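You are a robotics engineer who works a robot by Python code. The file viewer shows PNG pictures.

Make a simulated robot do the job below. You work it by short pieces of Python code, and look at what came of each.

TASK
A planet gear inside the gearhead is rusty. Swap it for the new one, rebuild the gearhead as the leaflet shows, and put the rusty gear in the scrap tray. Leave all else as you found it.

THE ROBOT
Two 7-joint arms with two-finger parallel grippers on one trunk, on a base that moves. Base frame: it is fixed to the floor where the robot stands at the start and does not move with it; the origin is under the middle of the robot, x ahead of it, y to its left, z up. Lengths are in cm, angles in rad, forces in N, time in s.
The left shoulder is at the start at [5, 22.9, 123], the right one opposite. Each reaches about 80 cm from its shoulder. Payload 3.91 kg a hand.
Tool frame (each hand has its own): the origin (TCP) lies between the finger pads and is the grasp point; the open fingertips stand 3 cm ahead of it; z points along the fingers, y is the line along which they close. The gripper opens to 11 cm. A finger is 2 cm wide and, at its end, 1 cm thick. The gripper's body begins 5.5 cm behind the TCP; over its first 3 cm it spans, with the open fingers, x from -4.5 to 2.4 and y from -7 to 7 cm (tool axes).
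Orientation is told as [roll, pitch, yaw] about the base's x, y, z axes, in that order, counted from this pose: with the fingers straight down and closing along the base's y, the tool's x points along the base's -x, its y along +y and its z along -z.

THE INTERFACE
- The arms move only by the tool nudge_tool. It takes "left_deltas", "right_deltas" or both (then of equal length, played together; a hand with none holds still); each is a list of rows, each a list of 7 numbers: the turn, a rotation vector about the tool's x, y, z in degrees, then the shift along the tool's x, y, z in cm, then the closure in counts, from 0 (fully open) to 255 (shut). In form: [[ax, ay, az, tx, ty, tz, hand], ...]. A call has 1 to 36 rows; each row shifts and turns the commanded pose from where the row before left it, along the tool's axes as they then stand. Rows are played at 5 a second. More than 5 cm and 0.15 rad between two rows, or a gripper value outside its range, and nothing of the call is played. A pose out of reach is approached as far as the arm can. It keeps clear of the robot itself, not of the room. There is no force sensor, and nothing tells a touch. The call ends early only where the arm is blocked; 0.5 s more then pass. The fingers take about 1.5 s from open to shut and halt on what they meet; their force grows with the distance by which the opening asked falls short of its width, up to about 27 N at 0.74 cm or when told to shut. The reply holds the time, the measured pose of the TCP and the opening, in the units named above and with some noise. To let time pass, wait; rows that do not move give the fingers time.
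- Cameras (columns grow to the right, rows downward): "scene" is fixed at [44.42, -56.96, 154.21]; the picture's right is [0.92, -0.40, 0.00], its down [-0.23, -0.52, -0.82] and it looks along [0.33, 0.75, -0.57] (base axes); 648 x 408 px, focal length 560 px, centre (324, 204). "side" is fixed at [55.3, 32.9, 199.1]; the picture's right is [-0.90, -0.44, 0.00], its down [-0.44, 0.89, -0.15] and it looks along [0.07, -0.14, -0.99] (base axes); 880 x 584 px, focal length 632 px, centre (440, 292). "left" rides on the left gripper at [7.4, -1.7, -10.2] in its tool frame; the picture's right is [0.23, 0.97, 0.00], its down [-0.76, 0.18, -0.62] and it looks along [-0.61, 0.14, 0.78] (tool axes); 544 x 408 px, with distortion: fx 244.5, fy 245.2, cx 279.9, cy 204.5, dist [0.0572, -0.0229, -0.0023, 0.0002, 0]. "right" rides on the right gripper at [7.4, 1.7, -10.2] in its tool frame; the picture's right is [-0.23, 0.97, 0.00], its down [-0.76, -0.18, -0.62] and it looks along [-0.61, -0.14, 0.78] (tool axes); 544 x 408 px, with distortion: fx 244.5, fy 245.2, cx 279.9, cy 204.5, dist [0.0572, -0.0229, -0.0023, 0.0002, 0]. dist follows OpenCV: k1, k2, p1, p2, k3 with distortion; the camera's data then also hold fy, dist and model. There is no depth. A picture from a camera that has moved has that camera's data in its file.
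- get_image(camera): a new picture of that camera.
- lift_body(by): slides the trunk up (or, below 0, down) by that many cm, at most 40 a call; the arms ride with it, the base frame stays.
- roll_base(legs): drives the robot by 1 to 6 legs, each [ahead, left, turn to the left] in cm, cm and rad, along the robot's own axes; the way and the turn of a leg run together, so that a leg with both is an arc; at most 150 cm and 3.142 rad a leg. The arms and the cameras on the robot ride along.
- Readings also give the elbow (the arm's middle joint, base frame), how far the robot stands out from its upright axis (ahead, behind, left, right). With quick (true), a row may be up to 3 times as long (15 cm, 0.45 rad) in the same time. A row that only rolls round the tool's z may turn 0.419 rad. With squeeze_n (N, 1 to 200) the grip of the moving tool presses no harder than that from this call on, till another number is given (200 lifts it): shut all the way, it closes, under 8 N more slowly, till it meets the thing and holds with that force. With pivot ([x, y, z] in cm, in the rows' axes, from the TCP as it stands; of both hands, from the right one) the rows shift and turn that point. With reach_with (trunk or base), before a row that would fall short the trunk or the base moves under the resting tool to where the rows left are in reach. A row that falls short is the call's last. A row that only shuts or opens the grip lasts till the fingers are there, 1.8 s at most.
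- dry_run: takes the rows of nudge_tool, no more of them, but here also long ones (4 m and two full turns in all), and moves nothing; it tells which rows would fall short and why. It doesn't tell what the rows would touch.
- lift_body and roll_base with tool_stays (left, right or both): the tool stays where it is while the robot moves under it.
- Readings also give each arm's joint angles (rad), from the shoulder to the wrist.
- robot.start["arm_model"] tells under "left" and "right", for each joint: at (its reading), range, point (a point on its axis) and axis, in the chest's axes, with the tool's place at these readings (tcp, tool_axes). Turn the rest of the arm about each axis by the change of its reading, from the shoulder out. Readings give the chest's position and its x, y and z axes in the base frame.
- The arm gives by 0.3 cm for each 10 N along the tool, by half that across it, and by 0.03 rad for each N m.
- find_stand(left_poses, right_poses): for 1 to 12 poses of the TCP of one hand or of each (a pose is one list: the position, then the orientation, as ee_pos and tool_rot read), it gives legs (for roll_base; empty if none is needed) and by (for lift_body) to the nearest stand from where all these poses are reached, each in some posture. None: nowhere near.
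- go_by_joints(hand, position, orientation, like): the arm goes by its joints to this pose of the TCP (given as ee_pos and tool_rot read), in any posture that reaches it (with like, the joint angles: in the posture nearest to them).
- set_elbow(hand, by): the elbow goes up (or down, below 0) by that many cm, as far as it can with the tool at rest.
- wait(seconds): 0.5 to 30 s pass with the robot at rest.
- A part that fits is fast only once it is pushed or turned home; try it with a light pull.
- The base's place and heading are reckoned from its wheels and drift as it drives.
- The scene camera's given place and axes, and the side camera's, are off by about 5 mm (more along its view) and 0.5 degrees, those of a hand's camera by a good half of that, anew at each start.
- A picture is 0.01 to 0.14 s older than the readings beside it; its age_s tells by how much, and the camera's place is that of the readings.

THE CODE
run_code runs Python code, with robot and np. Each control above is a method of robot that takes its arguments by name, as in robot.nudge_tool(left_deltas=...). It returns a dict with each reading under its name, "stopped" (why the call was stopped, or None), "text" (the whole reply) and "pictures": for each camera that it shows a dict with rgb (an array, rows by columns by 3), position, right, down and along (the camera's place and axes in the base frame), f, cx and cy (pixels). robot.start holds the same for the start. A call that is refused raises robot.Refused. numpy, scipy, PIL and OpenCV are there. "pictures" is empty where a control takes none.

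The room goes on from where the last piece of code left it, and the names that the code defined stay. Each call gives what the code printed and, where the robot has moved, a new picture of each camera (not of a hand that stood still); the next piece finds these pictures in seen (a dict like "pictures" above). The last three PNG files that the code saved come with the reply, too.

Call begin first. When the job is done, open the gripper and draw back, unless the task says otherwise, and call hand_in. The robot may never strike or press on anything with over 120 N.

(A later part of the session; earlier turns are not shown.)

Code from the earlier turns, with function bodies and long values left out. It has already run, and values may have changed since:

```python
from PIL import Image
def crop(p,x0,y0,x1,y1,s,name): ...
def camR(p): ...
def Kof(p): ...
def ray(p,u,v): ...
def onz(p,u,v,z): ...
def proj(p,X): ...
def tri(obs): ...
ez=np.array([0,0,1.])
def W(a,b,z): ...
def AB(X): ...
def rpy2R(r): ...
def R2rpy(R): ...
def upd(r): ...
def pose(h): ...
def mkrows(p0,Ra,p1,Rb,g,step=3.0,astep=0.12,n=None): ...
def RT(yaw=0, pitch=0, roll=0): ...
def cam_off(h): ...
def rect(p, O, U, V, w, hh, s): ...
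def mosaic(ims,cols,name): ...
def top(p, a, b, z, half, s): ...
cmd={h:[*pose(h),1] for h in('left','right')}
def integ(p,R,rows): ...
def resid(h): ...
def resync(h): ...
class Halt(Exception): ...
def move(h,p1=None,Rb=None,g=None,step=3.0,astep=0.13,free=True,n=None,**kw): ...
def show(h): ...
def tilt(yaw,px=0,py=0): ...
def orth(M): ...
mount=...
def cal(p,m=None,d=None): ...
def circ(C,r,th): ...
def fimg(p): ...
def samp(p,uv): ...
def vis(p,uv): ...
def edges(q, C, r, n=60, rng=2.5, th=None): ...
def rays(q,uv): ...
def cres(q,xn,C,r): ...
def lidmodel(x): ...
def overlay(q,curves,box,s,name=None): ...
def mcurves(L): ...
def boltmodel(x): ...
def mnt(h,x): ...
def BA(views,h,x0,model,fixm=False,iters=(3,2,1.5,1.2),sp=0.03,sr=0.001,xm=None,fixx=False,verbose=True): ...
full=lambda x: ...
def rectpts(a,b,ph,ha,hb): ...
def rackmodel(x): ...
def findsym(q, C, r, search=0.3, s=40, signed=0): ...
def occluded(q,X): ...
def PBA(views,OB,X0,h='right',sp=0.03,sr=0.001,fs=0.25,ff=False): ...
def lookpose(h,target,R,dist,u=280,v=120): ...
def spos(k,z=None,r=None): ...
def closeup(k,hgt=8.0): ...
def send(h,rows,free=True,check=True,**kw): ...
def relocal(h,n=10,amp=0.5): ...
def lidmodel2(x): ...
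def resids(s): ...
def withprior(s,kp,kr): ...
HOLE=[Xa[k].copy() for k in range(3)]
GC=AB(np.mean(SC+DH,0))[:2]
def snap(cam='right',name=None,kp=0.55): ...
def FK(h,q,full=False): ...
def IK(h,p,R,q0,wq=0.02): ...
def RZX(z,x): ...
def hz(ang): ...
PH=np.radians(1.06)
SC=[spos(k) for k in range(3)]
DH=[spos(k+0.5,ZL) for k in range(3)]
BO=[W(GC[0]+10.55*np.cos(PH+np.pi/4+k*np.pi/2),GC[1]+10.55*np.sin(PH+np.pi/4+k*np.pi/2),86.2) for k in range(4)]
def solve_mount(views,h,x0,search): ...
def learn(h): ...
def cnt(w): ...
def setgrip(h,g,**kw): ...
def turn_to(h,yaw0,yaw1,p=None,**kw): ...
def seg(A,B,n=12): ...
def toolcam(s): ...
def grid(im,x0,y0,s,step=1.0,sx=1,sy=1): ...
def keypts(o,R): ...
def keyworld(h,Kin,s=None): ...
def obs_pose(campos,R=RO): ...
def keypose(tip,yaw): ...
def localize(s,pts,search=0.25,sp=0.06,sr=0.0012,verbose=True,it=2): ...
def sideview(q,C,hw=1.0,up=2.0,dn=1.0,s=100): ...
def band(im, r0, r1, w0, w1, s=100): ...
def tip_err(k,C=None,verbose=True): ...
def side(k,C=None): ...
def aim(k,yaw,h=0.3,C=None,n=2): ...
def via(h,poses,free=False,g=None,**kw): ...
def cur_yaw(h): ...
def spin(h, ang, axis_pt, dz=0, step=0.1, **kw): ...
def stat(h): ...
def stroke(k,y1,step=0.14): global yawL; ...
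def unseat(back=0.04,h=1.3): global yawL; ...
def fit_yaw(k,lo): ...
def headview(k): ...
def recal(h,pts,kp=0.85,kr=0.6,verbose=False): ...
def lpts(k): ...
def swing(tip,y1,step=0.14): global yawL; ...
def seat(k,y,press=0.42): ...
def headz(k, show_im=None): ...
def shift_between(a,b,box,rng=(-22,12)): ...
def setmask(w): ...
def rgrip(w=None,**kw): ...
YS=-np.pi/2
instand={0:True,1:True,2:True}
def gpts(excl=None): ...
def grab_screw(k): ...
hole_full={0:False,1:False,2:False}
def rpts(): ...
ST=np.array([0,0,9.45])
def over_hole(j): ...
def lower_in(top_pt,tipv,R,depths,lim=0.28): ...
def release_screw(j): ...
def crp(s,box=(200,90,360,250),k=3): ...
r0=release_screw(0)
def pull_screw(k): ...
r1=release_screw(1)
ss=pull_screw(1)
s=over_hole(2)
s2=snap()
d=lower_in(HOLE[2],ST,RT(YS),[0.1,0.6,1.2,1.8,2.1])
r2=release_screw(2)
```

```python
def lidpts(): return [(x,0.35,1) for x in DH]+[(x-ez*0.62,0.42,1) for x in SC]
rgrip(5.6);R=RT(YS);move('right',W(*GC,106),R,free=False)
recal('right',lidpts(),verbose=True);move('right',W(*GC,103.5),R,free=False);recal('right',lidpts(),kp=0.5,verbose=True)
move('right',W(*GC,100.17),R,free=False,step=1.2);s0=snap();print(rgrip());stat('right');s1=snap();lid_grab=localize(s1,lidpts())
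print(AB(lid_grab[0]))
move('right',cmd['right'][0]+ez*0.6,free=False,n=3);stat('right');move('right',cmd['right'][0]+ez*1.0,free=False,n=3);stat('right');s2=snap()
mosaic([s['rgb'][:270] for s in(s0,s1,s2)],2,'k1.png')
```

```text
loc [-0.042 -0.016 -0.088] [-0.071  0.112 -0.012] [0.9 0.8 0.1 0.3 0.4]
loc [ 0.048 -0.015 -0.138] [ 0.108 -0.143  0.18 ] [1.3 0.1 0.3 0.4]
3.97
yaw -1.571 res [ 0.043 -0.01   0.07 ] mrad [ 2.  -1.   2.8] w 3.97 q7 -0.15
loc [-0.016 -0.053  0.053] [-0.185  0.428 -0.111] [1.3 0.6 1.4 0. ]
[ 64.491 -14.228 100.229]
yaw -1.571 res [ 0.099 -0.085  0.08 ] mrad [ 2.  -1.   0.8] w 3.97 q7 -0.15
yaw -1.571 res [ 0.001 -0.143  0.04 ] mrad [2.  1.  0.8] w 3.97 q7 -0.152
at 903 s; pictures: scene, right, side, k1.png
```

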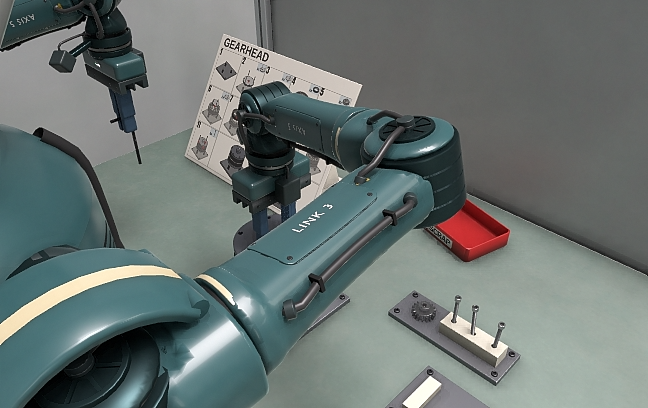

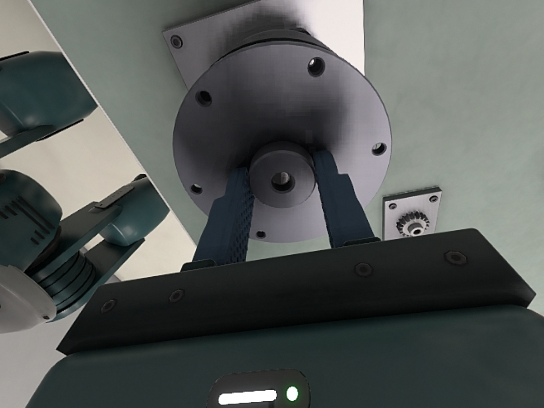

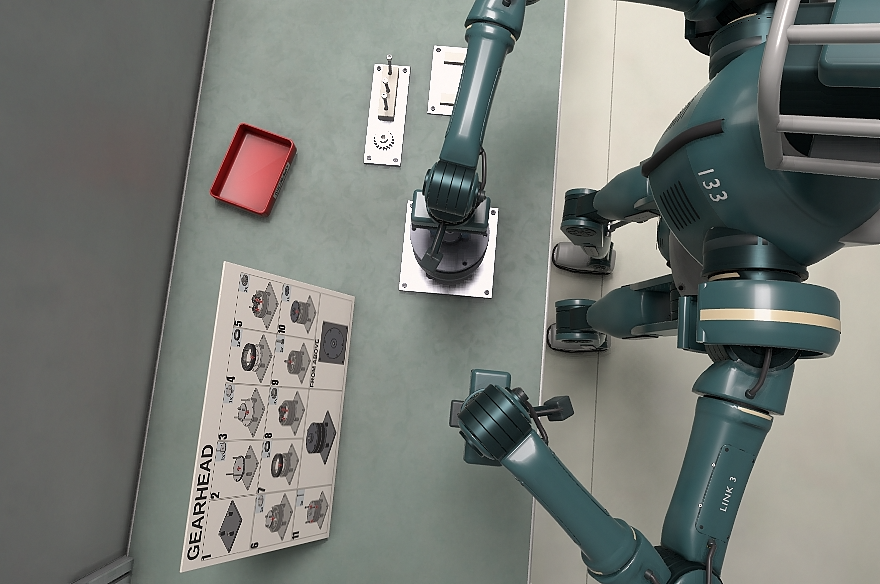

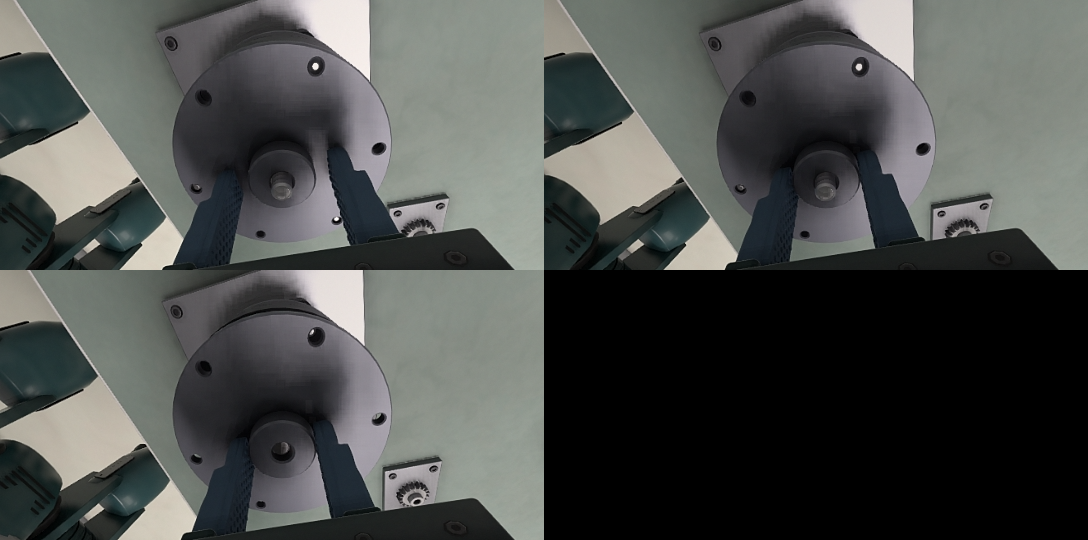

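```python
lid_in_hand=snap()
move('right',cmd['right'][0]+ez*4.5,free=False,step=1.2);stat('right')
LIDP=np.array([62.,-64.])
move('right',W(*LIDP,104),step=2.5,free=False);stat('right');s0=snap()
move('right',W(*LIDP,91.5),free=False,step=2.5);stat('right')
for z in np.arange(90.4,88.2,-0.3):
    move('right',W(*LIDP,z),free=False);dp,_=resid('right');print(round(z,2),AB(dp),np.round(AB(_)*1000,1))
    if dp[2]>0.3: break
```

```text
yaw -1.571 res [ 0.105 -0.206 -0.01 ] mrad [ 2.  -1.   0.8] w 3.97 q7 -0.161
yaw -1.571 res [ 0.14  -0.019  0.12 ] mrad [ 3.  -1.   2.8] w 3.97 q7 -1.133
yaw -1.571 res [ 0.054 -0.018  0.02 ] mrad [ 1.  -1.   2.8] w 3.97 q7 -1.115
90.4 [0.216 0.037 0.13 ] [ 1.  -1.   2.8]
90.1 [0.297 0.026 0.01 ] [ 1.  -1.   1.8]
89.8 [ 0.116 -0.106 -0.04 ] [1.  1.  2.8]
89.5 [ 0.134 -0.006  0.09 ] [ 1.  -1.   2.8]
89.2 [ 0.101 -0.036 -0.05 ] [ 1.  -1.   2.8]
88.9 [ 0.142 -0.041  0.02 ] [1.  1.  2.8]
88.6 [ 0.151 -0.045  0.3  ] [ 1.  -1.   1.8]
88.3 [ 0.151 -0.045  0.6  ] [ 1.  -1.   1.8]
at 914 s; pictures: scene, right, side
```

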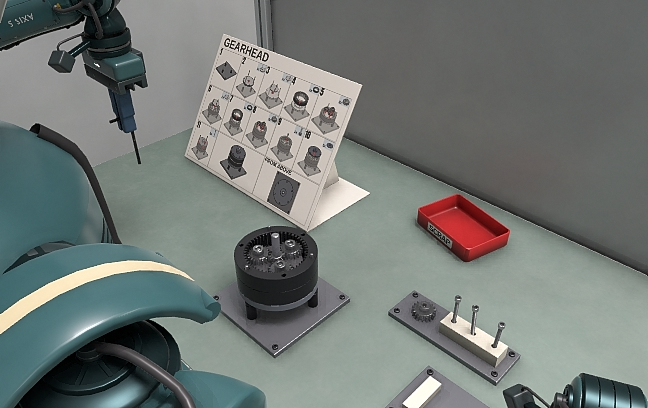

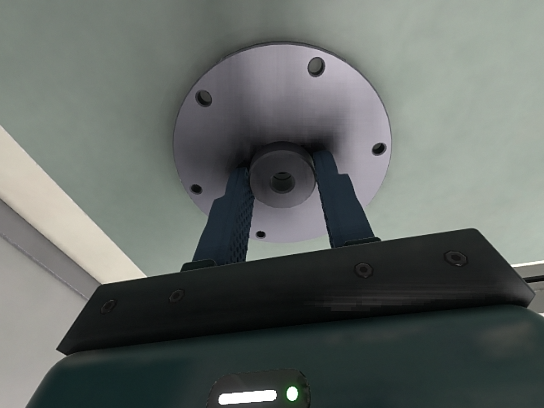

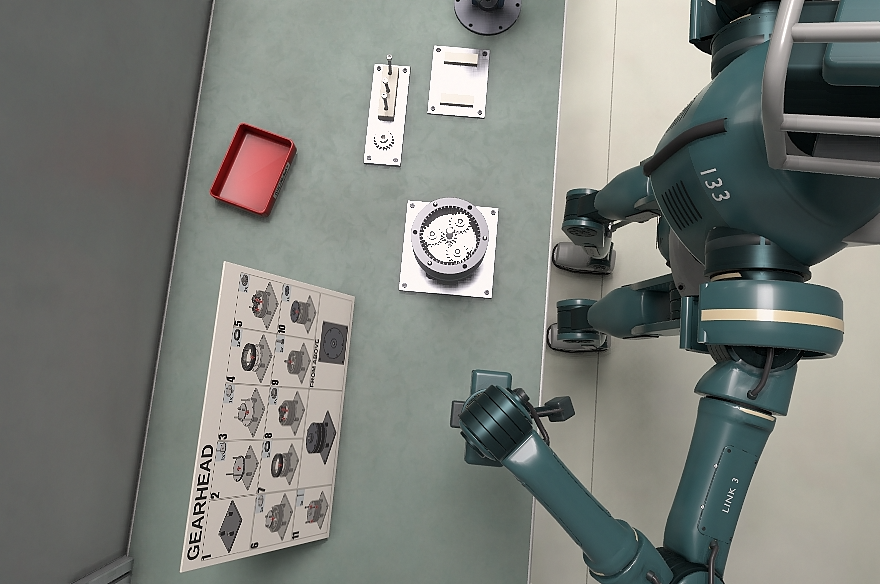

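```python
move('right',W(*LIDP,88.85),free=False);rgrip(5.6);lid_set=snap();lid_set_pose=(cmd['right'][0].copy(),cmd['right'][1].copy())
move('right',W(*LIDP,96),free=False);rgrip(11);move('right',W(62,-45,106),free=False);relocal('right',6)
U1=[]
for yaw,py,off in[(-1.57,0.3,0),(-3.14,0.3,0),(-4.5,0.3,0),(-3.14,-0.3,0),(-1.57,0,0),(0,0.15,0)]:
    R=tilt(yaw,0,py);tp=W(*GC,104.5)
    if py>0.2: tp=W(*GC,116.5)-R@mount['right'][0]
    try: move('right',tp,R,astep=0.14);U1.append(snap())
    except Halt as e: print(e)
mosaic([s['rgb'][:270] for s in U1],2,'k1.png')
Image.fromarray(top(cal(U1[0]),*GC,95,7,70)).save('k2.png')
```

```text
relocal [-0.06   0.115 -0.046] [0.09  0.069 0.091] [-0.152  0.425  0.326]
at 939 s; pictures: scene, right, side, k1.png, k2.png
```

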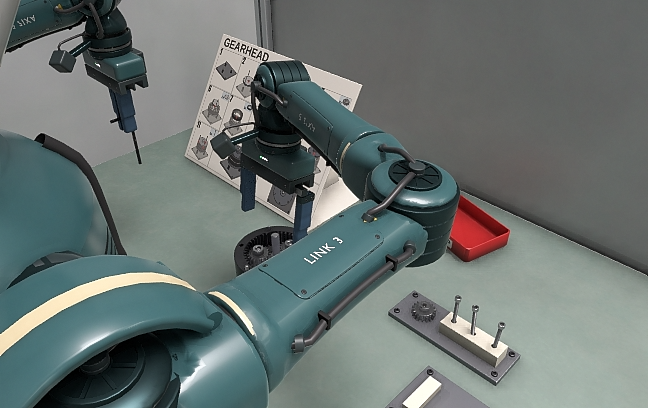

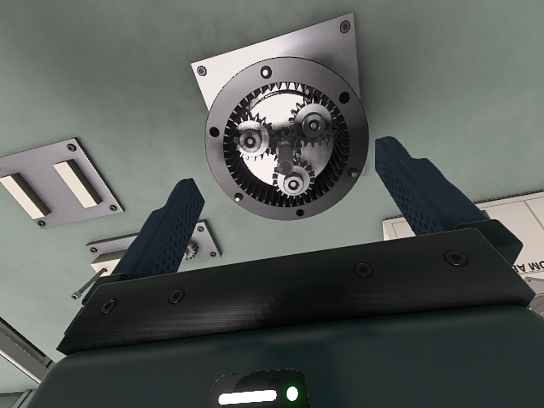

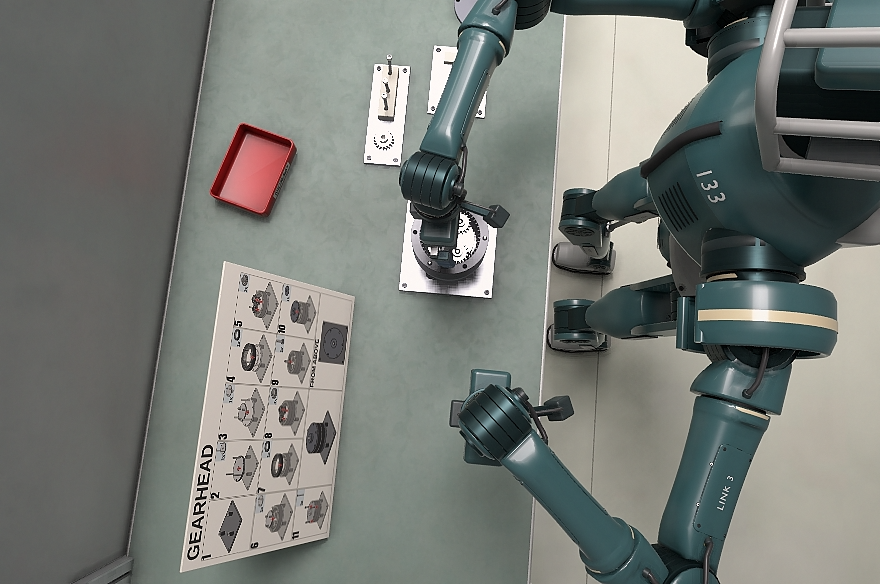

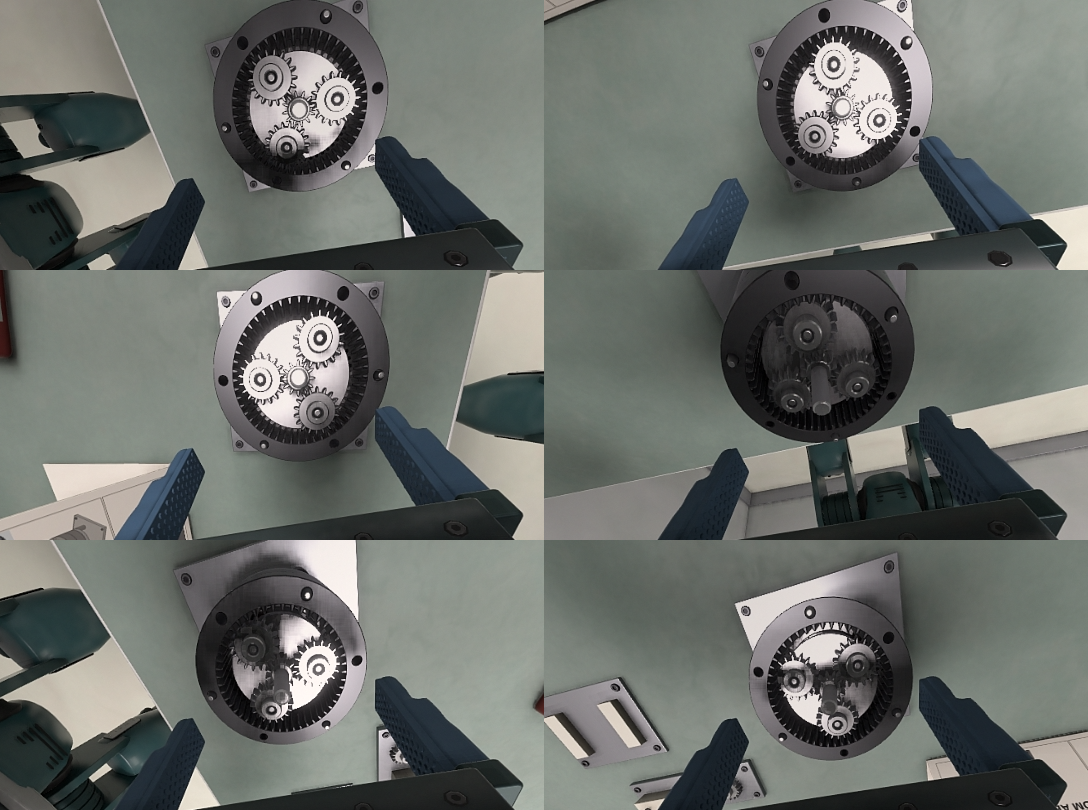

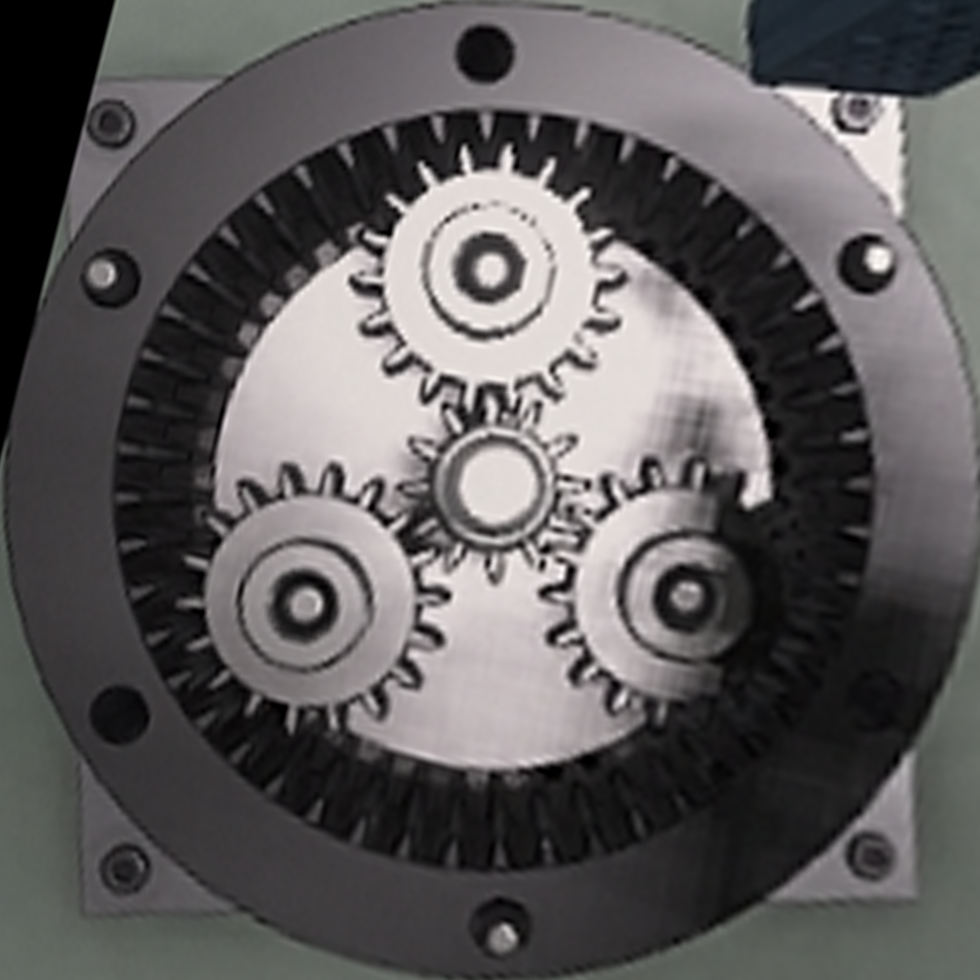

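```python
setmask(11)
def bpts(): return [(x,0.47,0) for x in BO]
def multi(views,C,r,sg=0,search=0.3,it=2,verbose=True):
    for k in range(it):
        ob=[]
        for v in views:
            f=findsym(cal(v),C,r,search if k==0 else 0.15,signed=sg)
            if f: ob.append((cal(v),*f[1]))
        C,e=tri(ob)
    if verbose: print(AB(C),np.round(e,2))
    return C
print('ring holes');RH_=[multi(U1,spos(k,96.4),0.39,1) for k in range(3)]
RP=[(spos(k,96.4),0.39,1) for k in range(3)]
for s in U1: localize(s,RP+[b for b in bpts() if not occluded(cal(s),b[0])])
mosaic([grid(top(cal(s),*GC,95.0,5.5,70),GC[1]+5.5,GC[0]+5.5,70,1,-1,-1) for s in (U1[1],U1[3],U1[4],U1[5])],2,'k1.png')
```

```text
ring holes
[ 70.316 -14.02   96.242] [0.06 0.02 0.04 0.06 0.02]
[61.413 -9.114 96.228] [0.04 0.03 0.02 0.05 0.06 0.04]
[ 61.619 -19.279  96.272] [0.06 0.03 0.04 0.05 0.05]
loc [-0.008  0.031  0.062] [ 0.205  0.033 -0.2  ] [0.1 0.1 0.2]
loc [ 0.038 -0.013  0.071] [ 0.087 -0.281 -0.084] [0.2 0.5]
loc [ 0.005 -0.023  0.052] [-0.178 -0.047 -0.719] [0.2 0.3 0.2]
loc [-0.003  0.044  0.065] [0.312 0.218 0.138] [0.4 0.1]
loc [ 0.068 -0.05   0.058] [ 0.347 -0.835 -0.83 ] [0.3 0.1 0.1 0.6]
loc [ 0.056 -0.04   0.031] [-0.01  -0.55  -0.111] [0.2 0.1 0.4 0.3 0.4]
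at 939 s; pictures: k1.png
```

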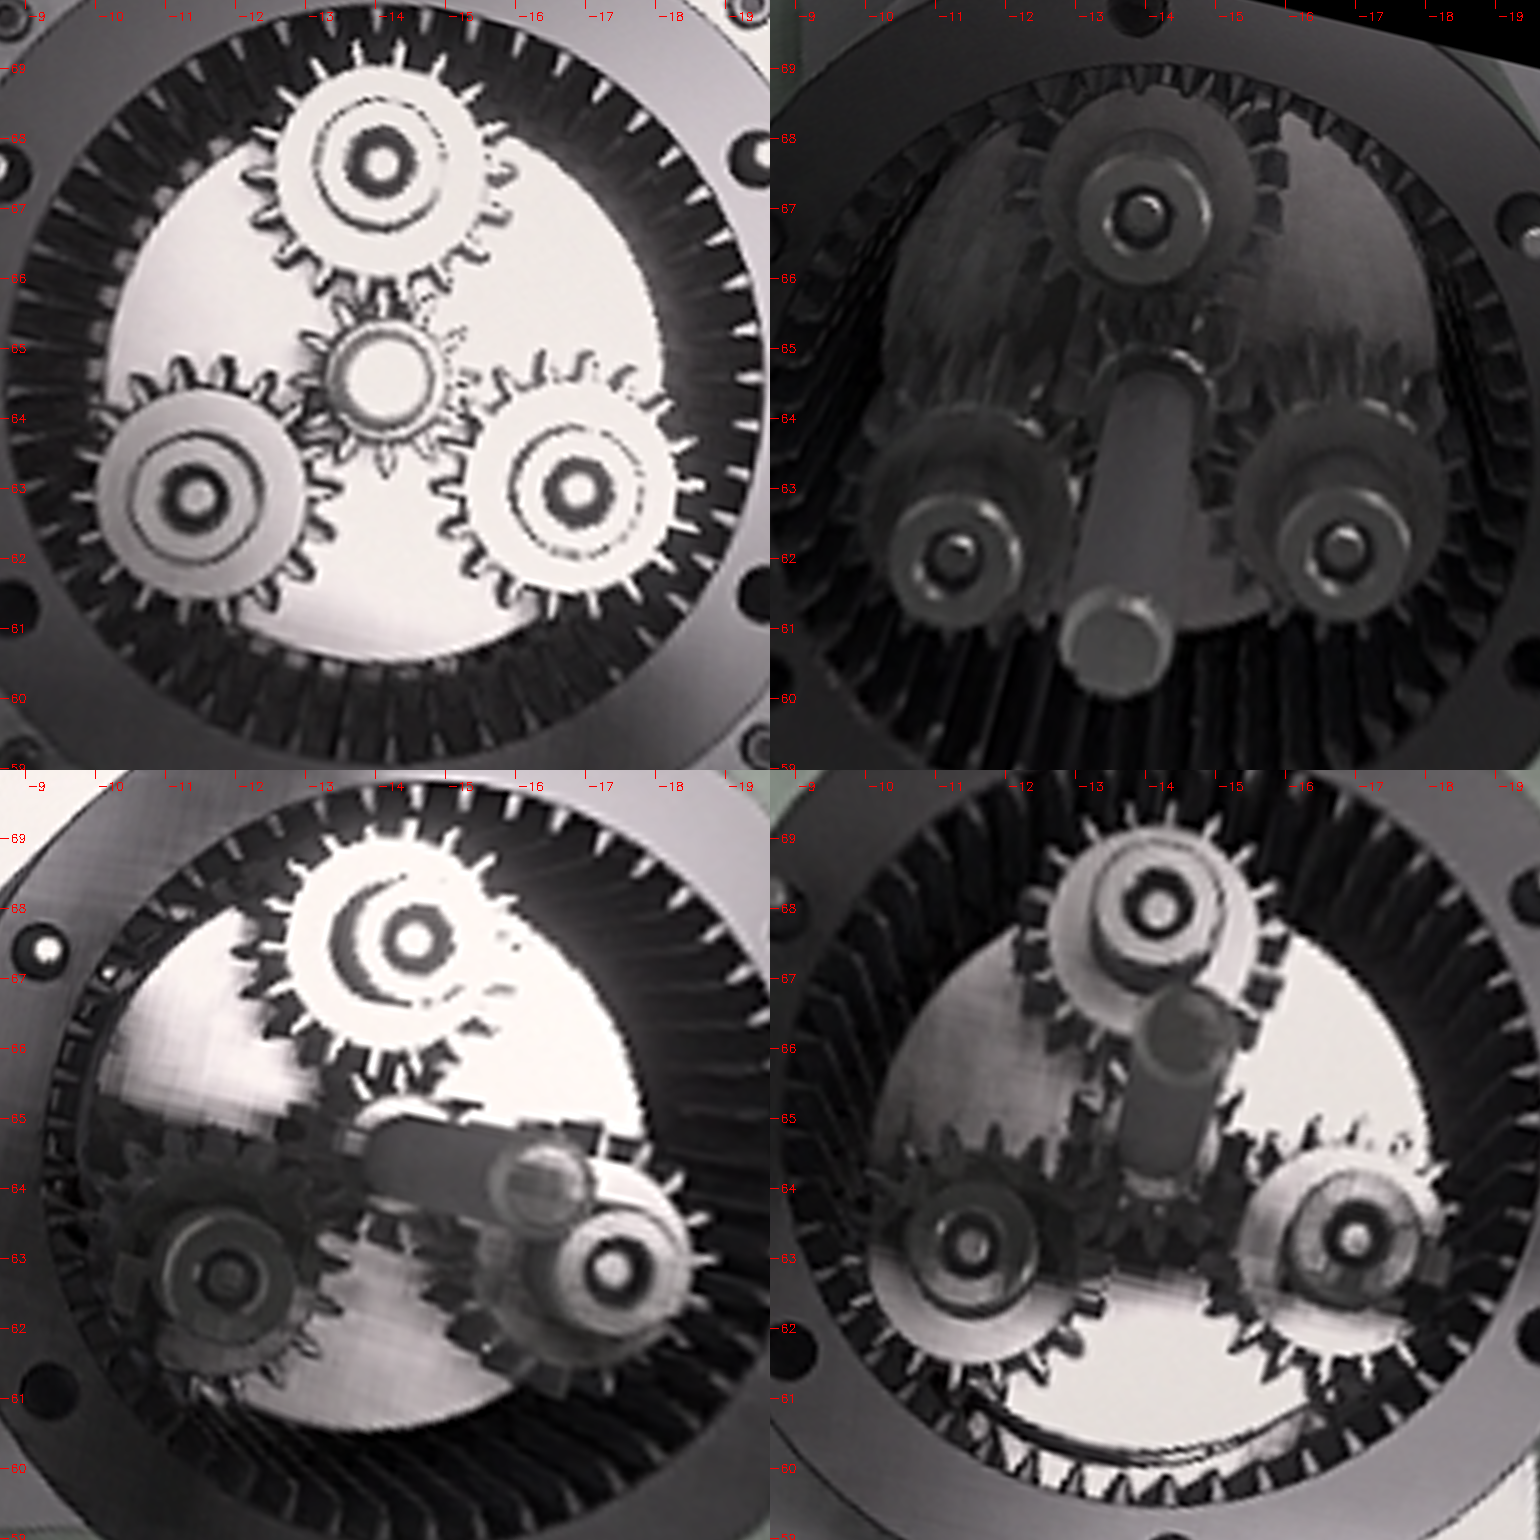

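```python
ZR=96.3;RP=[(spos(k,96.27),0.39,1) for k in range(3)]
for s in U1: localize(s,RP+[b for b in bpts() if not occluded(cal(s),b[0])],verbose=False)
print('hubs');HU=[multi(U1,spos(k,95.9,3.0),0.93,0) for k in range(3)]
print('pins');PI=[multi(U1,spos(k,95.8,3.0),0.25,-1,0.2) for k in range(3)]
print('shaft');SH=multi(U1,W(*GC,99.4),0.55,0)
print('dowels');DW=[multi(U1,spos(k+.5,96.9),0.18,-1,0.25) for k in range(3)]
mosaic([overlay(cal(U1[3]),[circ(x,0.95,np.linspace(0,6.28,24)) for x in HU]+[circ(SH,0.6,np.linspace(0,6.28,16))]+[circ(spos(k,95.0,3),1.55,np.linspace(0,6.28,30)) for k in range(3)]+[circ(W(*GC,94),4.1,np.linspace(0,6.28,60))],(190,0,370,170),6)],1,'k1.png')
```

```text
hubs
[ 67.478 -14.068  96.1  ] [0.03 0.03 0.03 0.02 0.15 0.15]
[ 62.899 -11.581  96.081] [0.02 0.03 0.01 0.03 0.01 0.04]
[ 62.985 -16.748  96.133] [0.05 0.04 0.04 0.02 0.11 0.12]
pins
[ 67.471 -14.105  96.   ] [0.01 0.   0.   0.   0.01 0.01]
[ 62.926 -11.589  95.996] [0.02 0.03 0.   0.02 0.02 0.02]
[ 63.028 -16.78   96.014] [0.   0.01 0.01 0.01 0.01 0.02]
shaft
[ 64.583 -14.098  99.436] [0.08 0.04 0.06 0.08 0.1  0.15]
dowels
[67.29  -9.044 96.881] [0.01 0.02 0.01 0.02 0.01 0.01]
[ 58.619 -14.28   96.764] [0.01 0.01 0.02 0.03 0.01 0.02]
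[ 67.49  -19.156  96.806] [0.01 0.01 0.01 0.01 0.01 0.01]
at 939 s; pictures: k1.png
```

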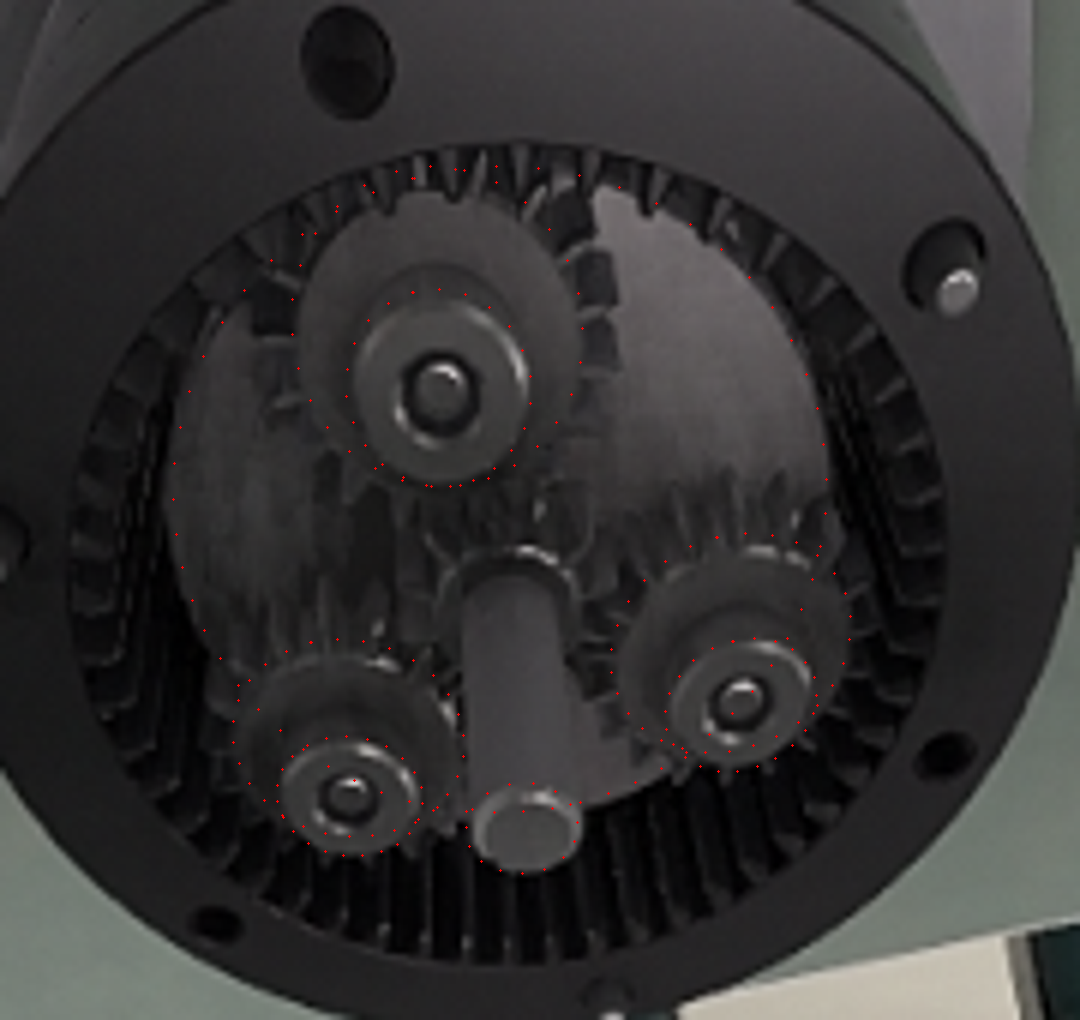

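```python
DWp=[(np.r_[x[:2],96.82],0.18,-1) for x in DW]
def ringpts(): return RP+DWp
def approach(P_,R,pts,hs=(4,2),verbose=True):
    move('right',P_+ez*hs[0],R,free=False,astep=0.14);recal('right',pts,verbose=verbose)
    for h in hs[1:]: move('right',P_+ez*h,R,free=False);recal('right',pts,kp=0.5,verbose=verbose)
    move('right',P_,R,free=False,step=1.0)
move('right',W(*GC,108),RT(0),free=False);rgrip(2.8)
approach(W(*GC,99.7),RT(0),ringpts());s0=snap();print(rgrip());stat('right');s1=snap();sun_grab=localize(s1,ringpts());print(AB(sun_grab[0]))
move('right',cmd['right'][0]+ez*1.0,free=False,n=3);stat('right');move('right',cmd['right'][0]+ez*5.0,free=False,step=1);stat('right');s2=snap()
mosaic([crp(s,(170,30,400,250),3) for s in(s0,s1,s2)],3,'k1.png')
```

```text
loc [ 0.009 -0.002 -0.038] [-0.091  0.131  0.381] [0.2 0.2 0.1 0.1 0.1]
loc [ 0.037 -0.059 -0.084] [-0.252  0.069  0.548] [0.1 0.2 0.2 0.2 0.1]
1.09
yaw 0.000 res [ 0.126  0.065 -0.08 ] mrad [-0.  3.  5.] w 1.09 q7 -1.721
loc [ 0.03  -0.037 -0.027] [ 0.007  0.05  -0.377] [0.3 0.1 0.2 0.1]
[ 64.544 -14.183  99.646]
yaw 0.000 res [ 0.072  0.119 -0.06 ] mrad [-0.  3.  5.] w 1.09 q7 -1.719
yaw 0.000 res [-0.004  0.009  0.03 ] mrad [-0.  3.  5.] w 1.09 q7 -1.716
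at 946 s; pictures: scene, right, side
```

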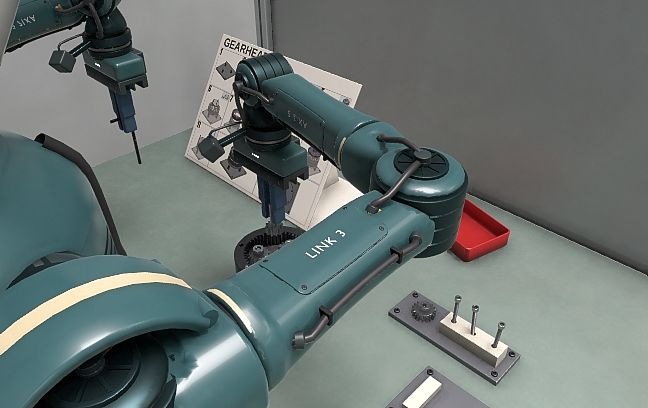

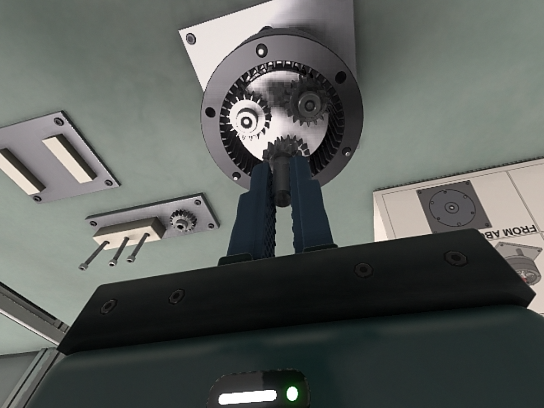

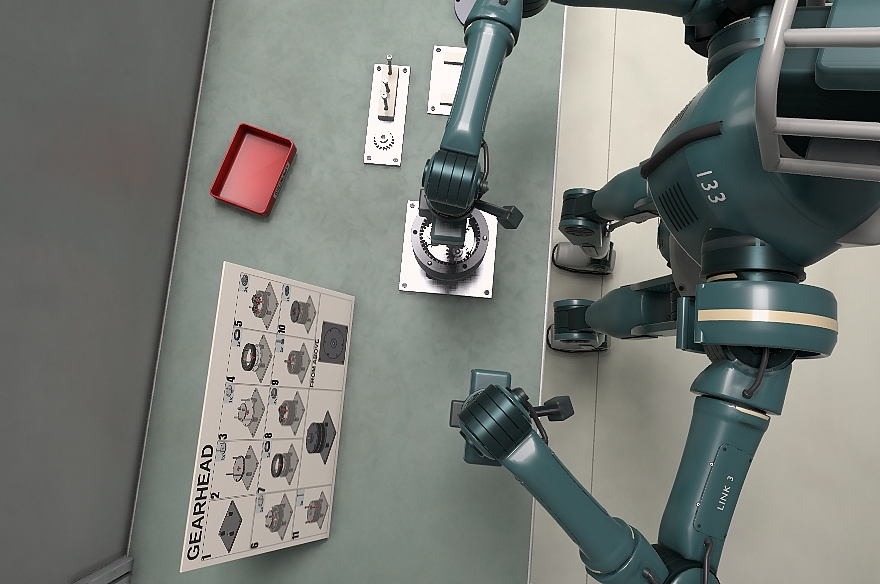

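```python
nimg=[0]
def out(im):
    nimg[0]+=1;Image.fromarray(np.array(im)).save(f'o{nimg[0]}.png')
def mos(ims,cols):
    nimg[0]+=1;mosaic(ims,cols,f'o{nimg[0]}.png')
sun_in_hand=s2;sun_before=s1
def set_down(ab,zexp,R=None,high=None,rng=(0.9,-1.0),lim=0.22):
    if high: move('right',W(*ab,high),R,free=False,step=2.5,astep=0.14)
    move('right',W(*ab,zexp+rng[0]+0.8),R,free=False,step=2.5);base=[resid('right')[0][2]];log=[]
    for z in np.arange(zexp+rng[0],zexp+rng[1],-0.2):
        move('right',W(*ab,z),free=False);dz=resid('right')[0][2];log.append((round(z,2),round(dz,2)))
        if dz-np.median(base)>lim and len(log)>1 and dz-log[-2][1]>0.12: break
        base.append(dz)
    else: print(log);raise Halt('no contact')
    zc=z+dz-np.median(base);print(log,'contact',round(zc,2));move('right',W(*ab,zc-0.03),free=False);return zc
SUNP=np.array([53.,-54.])
sun_z=set_down(SUNP,90.7,RT(0),high=104);s0=snap();rgrip(2.8);s1=snap();sun_set=s1
move('right',W(*SUNP,97),free=False);s2=snap()
mos([crp(s,(200,60,360,250),3) for s in(sun_before,s0,s1,s2)],4)
```

```text
[(np.float64(91.6), np.float64(0.04)), (np.float64(91.4), np.float64(-0.03)), (np.float64(91.2), np.float64(-0.02)), (np.float64(91.0), np.float64(0.06)), (np.float64(90.8), np.float64(0.03)), (np.float64(90.6), np.float64(0.0)), (np.float64(90.4), np.float64(0.16)), (np.float64(90.2), np.float64(0.36))] contact 90.54
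at 958 s; pictures: scene, right, side, o1.png
```

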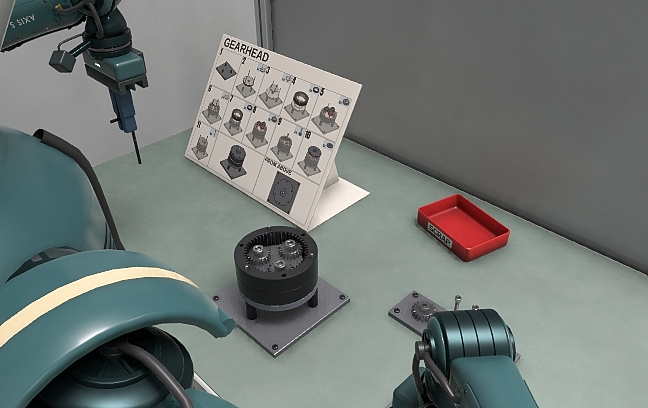

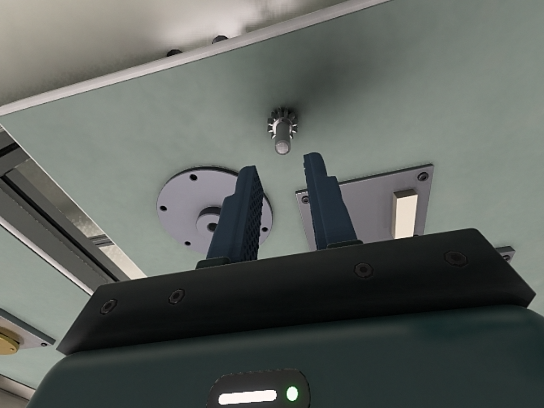

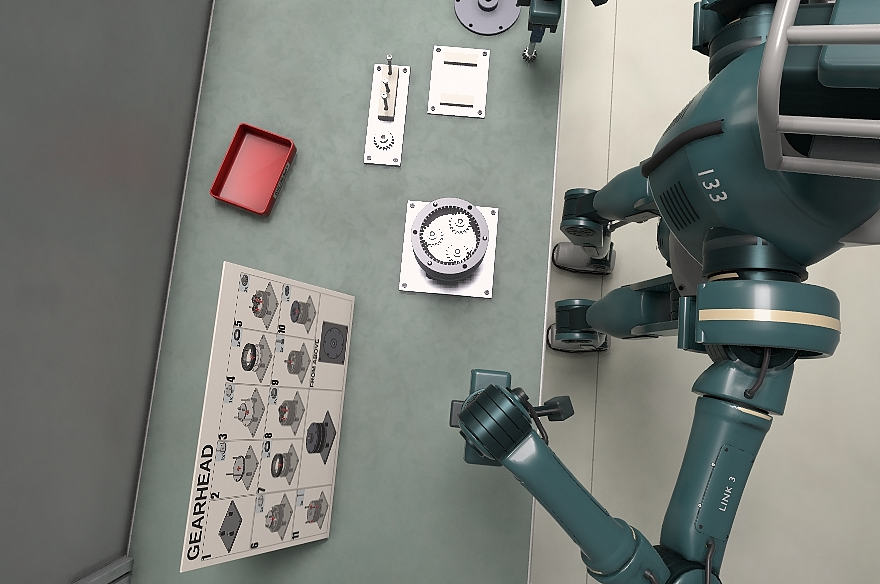

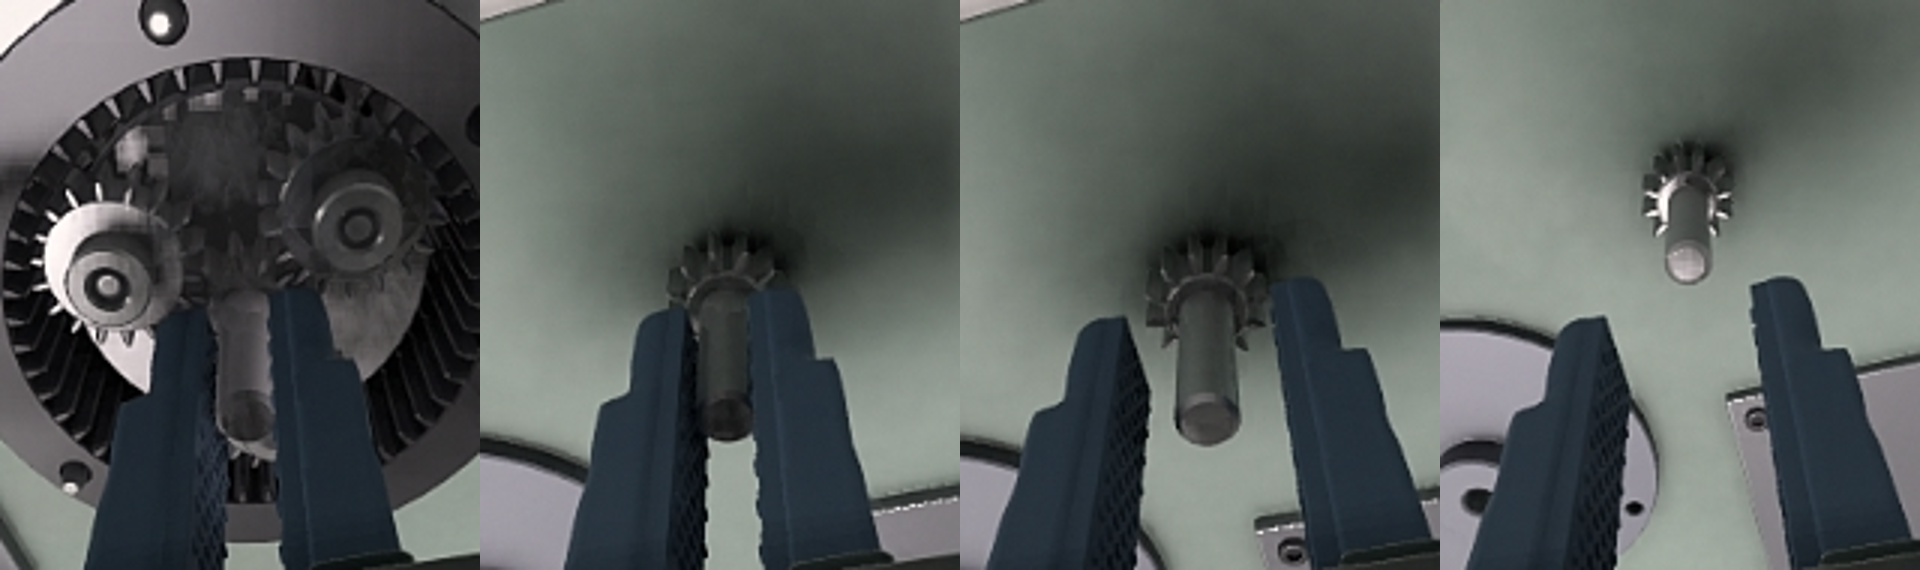

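```python
yawR=0.0
def rswing(p,y1,step=0.14):
    global yawR
    p0=cmd['right'][0].copy();n=max(1,int(np.ceil(abs(y1-yawR)/step)),int(np.ceil(np.linalg.norm(p-p0)/2.8)))
    via('right',[(p0+(p-p0)*i/n,RT(yawR+(y1-yawR)*i/n)) for i in range(1,n+1)]);yawR=y1
PY=[PH,PH+2*np.pi/3-2*np.pi,PH-2*np.pi/3];HUBV=np.array([-0.3,0,2.2])
PARK=[np.array([53.,-46.]),np.array([53.,-39.]),np.array([53.,-32.])];rec={}
def take_planet(k):
    R=RT(PY[k]);hub=np.r_[PI[k][:2],96.15];tp=hub-R@HUBV
    move('right',np.r_[cmd['right'][0][:2],104],free=False);rswing(tp+ez*5,PY[k]);rgrip(2.8)
    approach(tp,R,ringpts(),hs=(3,1.6));s0=snap();print(rgrip());stat('right');s1=snap();g=localize(s1,ringpts());print('hub in tool',g[1].T@(hub-g[0]))
    move('right',cmd['right'][0]+ez*0.8,free=False,n=3);stat('right');move('right',cmd['right'][0]+ez*4.5,free=False,step=1);s2=snap()
    rec[k]=dict(before=s0,grab=s1,pose=g,held=s2);return [s0,s1,s2]
def park_planet(k,ab):
    rswing(W(*ab,102),0.0);z=set_down(ab,89.2,RT(0),rng=(0.5,-0.8));s0=snap();rgrip(2.8);s1=snap();move('right',W(*ab,94),free=False);s2=snap()
    rec.setdefault(k,{}).update(z=z,set=s1,above=s2,ab=ab);return [s0,s1,s2]
ss=take_planet(0)
mos([crp(s,(190,60,370,250),3) for s in ss],3)
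```

```text
loc [-0.039 -0.03  -0.065] [-0.37   0.123  0.146] [0.1 0.2 0.2 0.6 0.3]
loc [ 0.091 -0.019  0.041] [-0.345 -0.043  0.265] [0.1 0.2 0.2 0.6 0.3]
1.7
yaw 0.019 res [-0.065 -0.052 -0.08 ] mrad [-0.   2.  -0.5] w 1.7 q7 -1.831
loc [ 0.035 -0.002 -0.003] [-0.385  0.097  0.152] [0.2 0.2 0.8 0.3]
hub in tool [-0.278 -0.012  2.208]
yaw 0.019 res [ 0.007 -0.059  0.01 ] mrad [-0.   2.  -0.5] w 1.66 q7 -1.829
at 968 s; pictures: scene, right, side, o2.png
```

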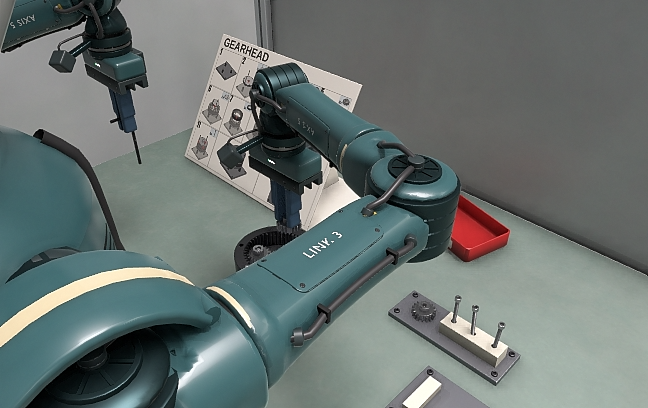

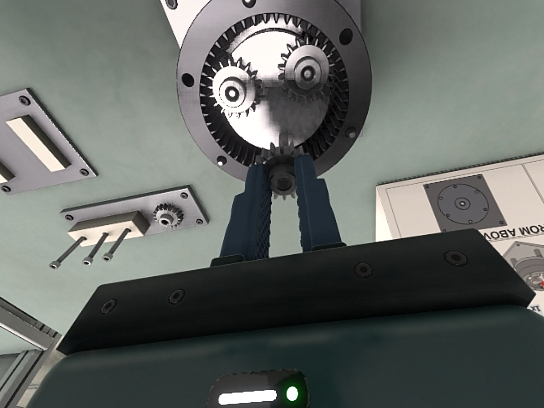

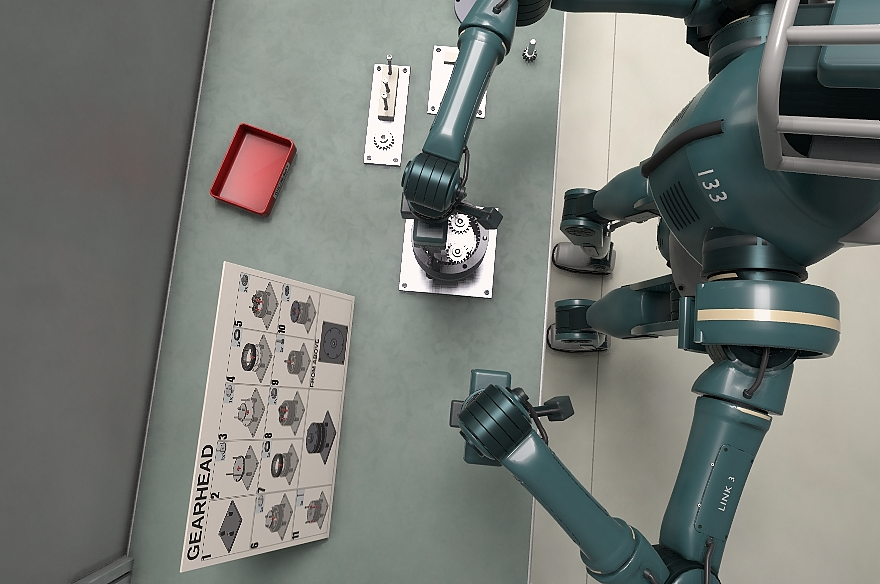

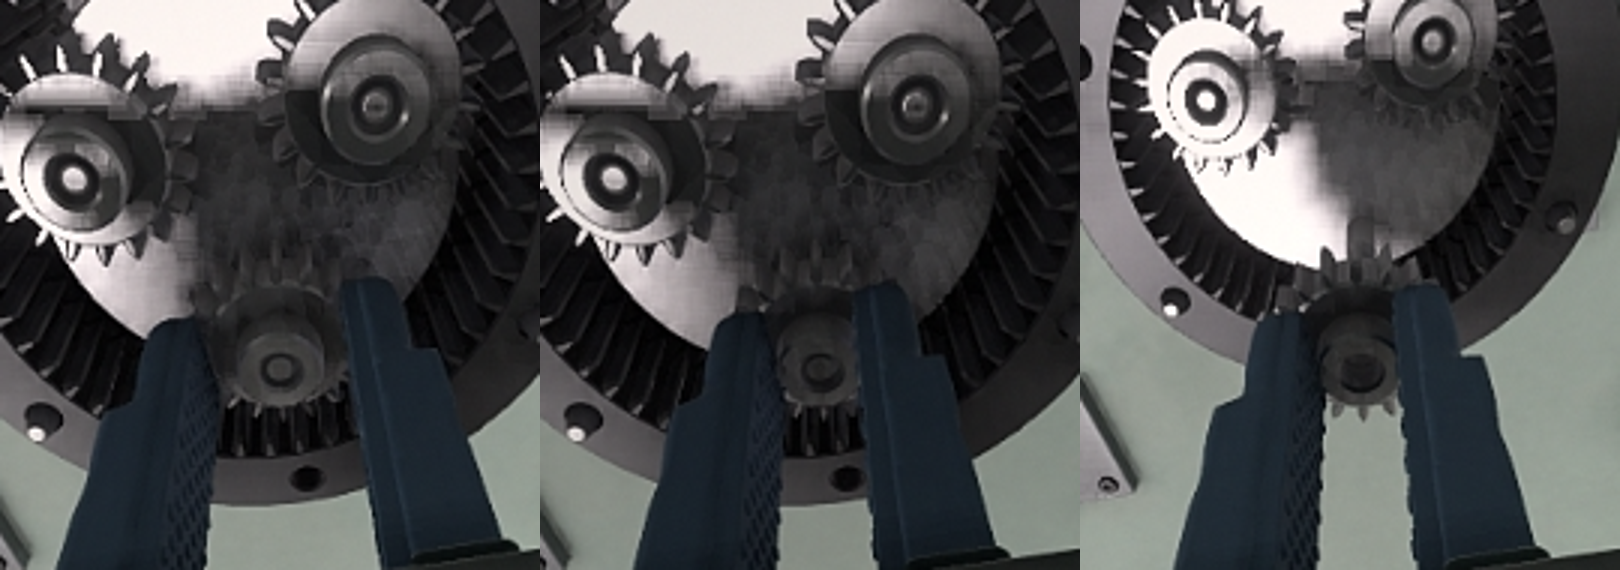

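```python
a=park_planet(0,PARK[0])
b=take_planet(2);b+=park_planet(2,PARK[1])
c=take_planet(1);c+=park_planet(1,PARK[2])
mos([crp(s,(200,80,360,240),3) for s in [a[0],a[1],a[2],b[1],b[2],b[4],c[1],c[2],c[4]]],3)
```

```text
[(np.float64(89.7), np.float64(-0.19)), (np.float64(89.5), np.float64(0.04)), (np.float64(89.3), np.float64(0.12)), (np.float64(89.1), np.float64(0.32))] contact 89.48
loc [-0.064 -0.016  0.034] [ 0.158 -0.02  -0.192] [0.1 0.1 0.2 0.1 0.3]
loc [-0.025 -0.004  0.018] [0.218 0.055 0.197] [0.  0.2 0.3 0.2 0.1]
1.7
yaw -2.076 res [ 0.039 -0.057 -0.05 ] mrad [-2.6  1.5 -3.1] w 1.7 q7 0.401
loc [-0.011 -0.008  0.051] [-0.058 -0.199 -0.914] [0.2 0.1 0.6 0.3]
hub in tool [-0.27  -0.042  2.243]
yaw -2.076 res [ 0.154 -0.038  0.02 ] mrad [-3.5  1.9 -4.1] w 1.7 q7 0.403
[(np.float64(89.7), np.float64(0.02)), (np.float64(89.5), np.float64(0.0)), (np.float64(89.3), np.float64(-0.08)), (np.float64(89.1), np.float64(0.12)), (np.float64(88.9), np.float64(0.31))] contact 89.2
loc [ 0.001  0.005 -0.001] [-0.12  -0.112 -0.084] [0.2 0.1 0.1 0.2 0.1]
loc [-0.024 -0.036 -0.059] [-0.116 -0.274  0.485] [0.3 0.2 0.2 0.1 0.2]
1.64
yaw 2.113 res [ 0.068 -0.029 -0.   ] mrad [1.2 1.9 1.1] w 1.64 q7 2.489
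loc [-0.071  0.029 -0.029] [-0.007 -0.305  0.31 ] [0.2 0.1 0.2 0.3]
hub in tool [-0.286 -0.001  2.171]
yaw 2.113 res [ 0.021 -0.15  -0.02 ] mrad [1.2 1.9 1.1] w 1.64 q7 2.492
[(np.float64(89.7), np.float64(0.18)), (np.float64(89.5), np.float64(0.19)), (np.float64(89.3), np.float64(0.08)), (np.float64(89.1), np.float64(0.08)), (np.float64(88.9), np.float64(0.27)), (np.float64(88.7), np.float64(0.47))] contact 89.04
at 1022 s; pictures: scene, right, side, o3.png
```

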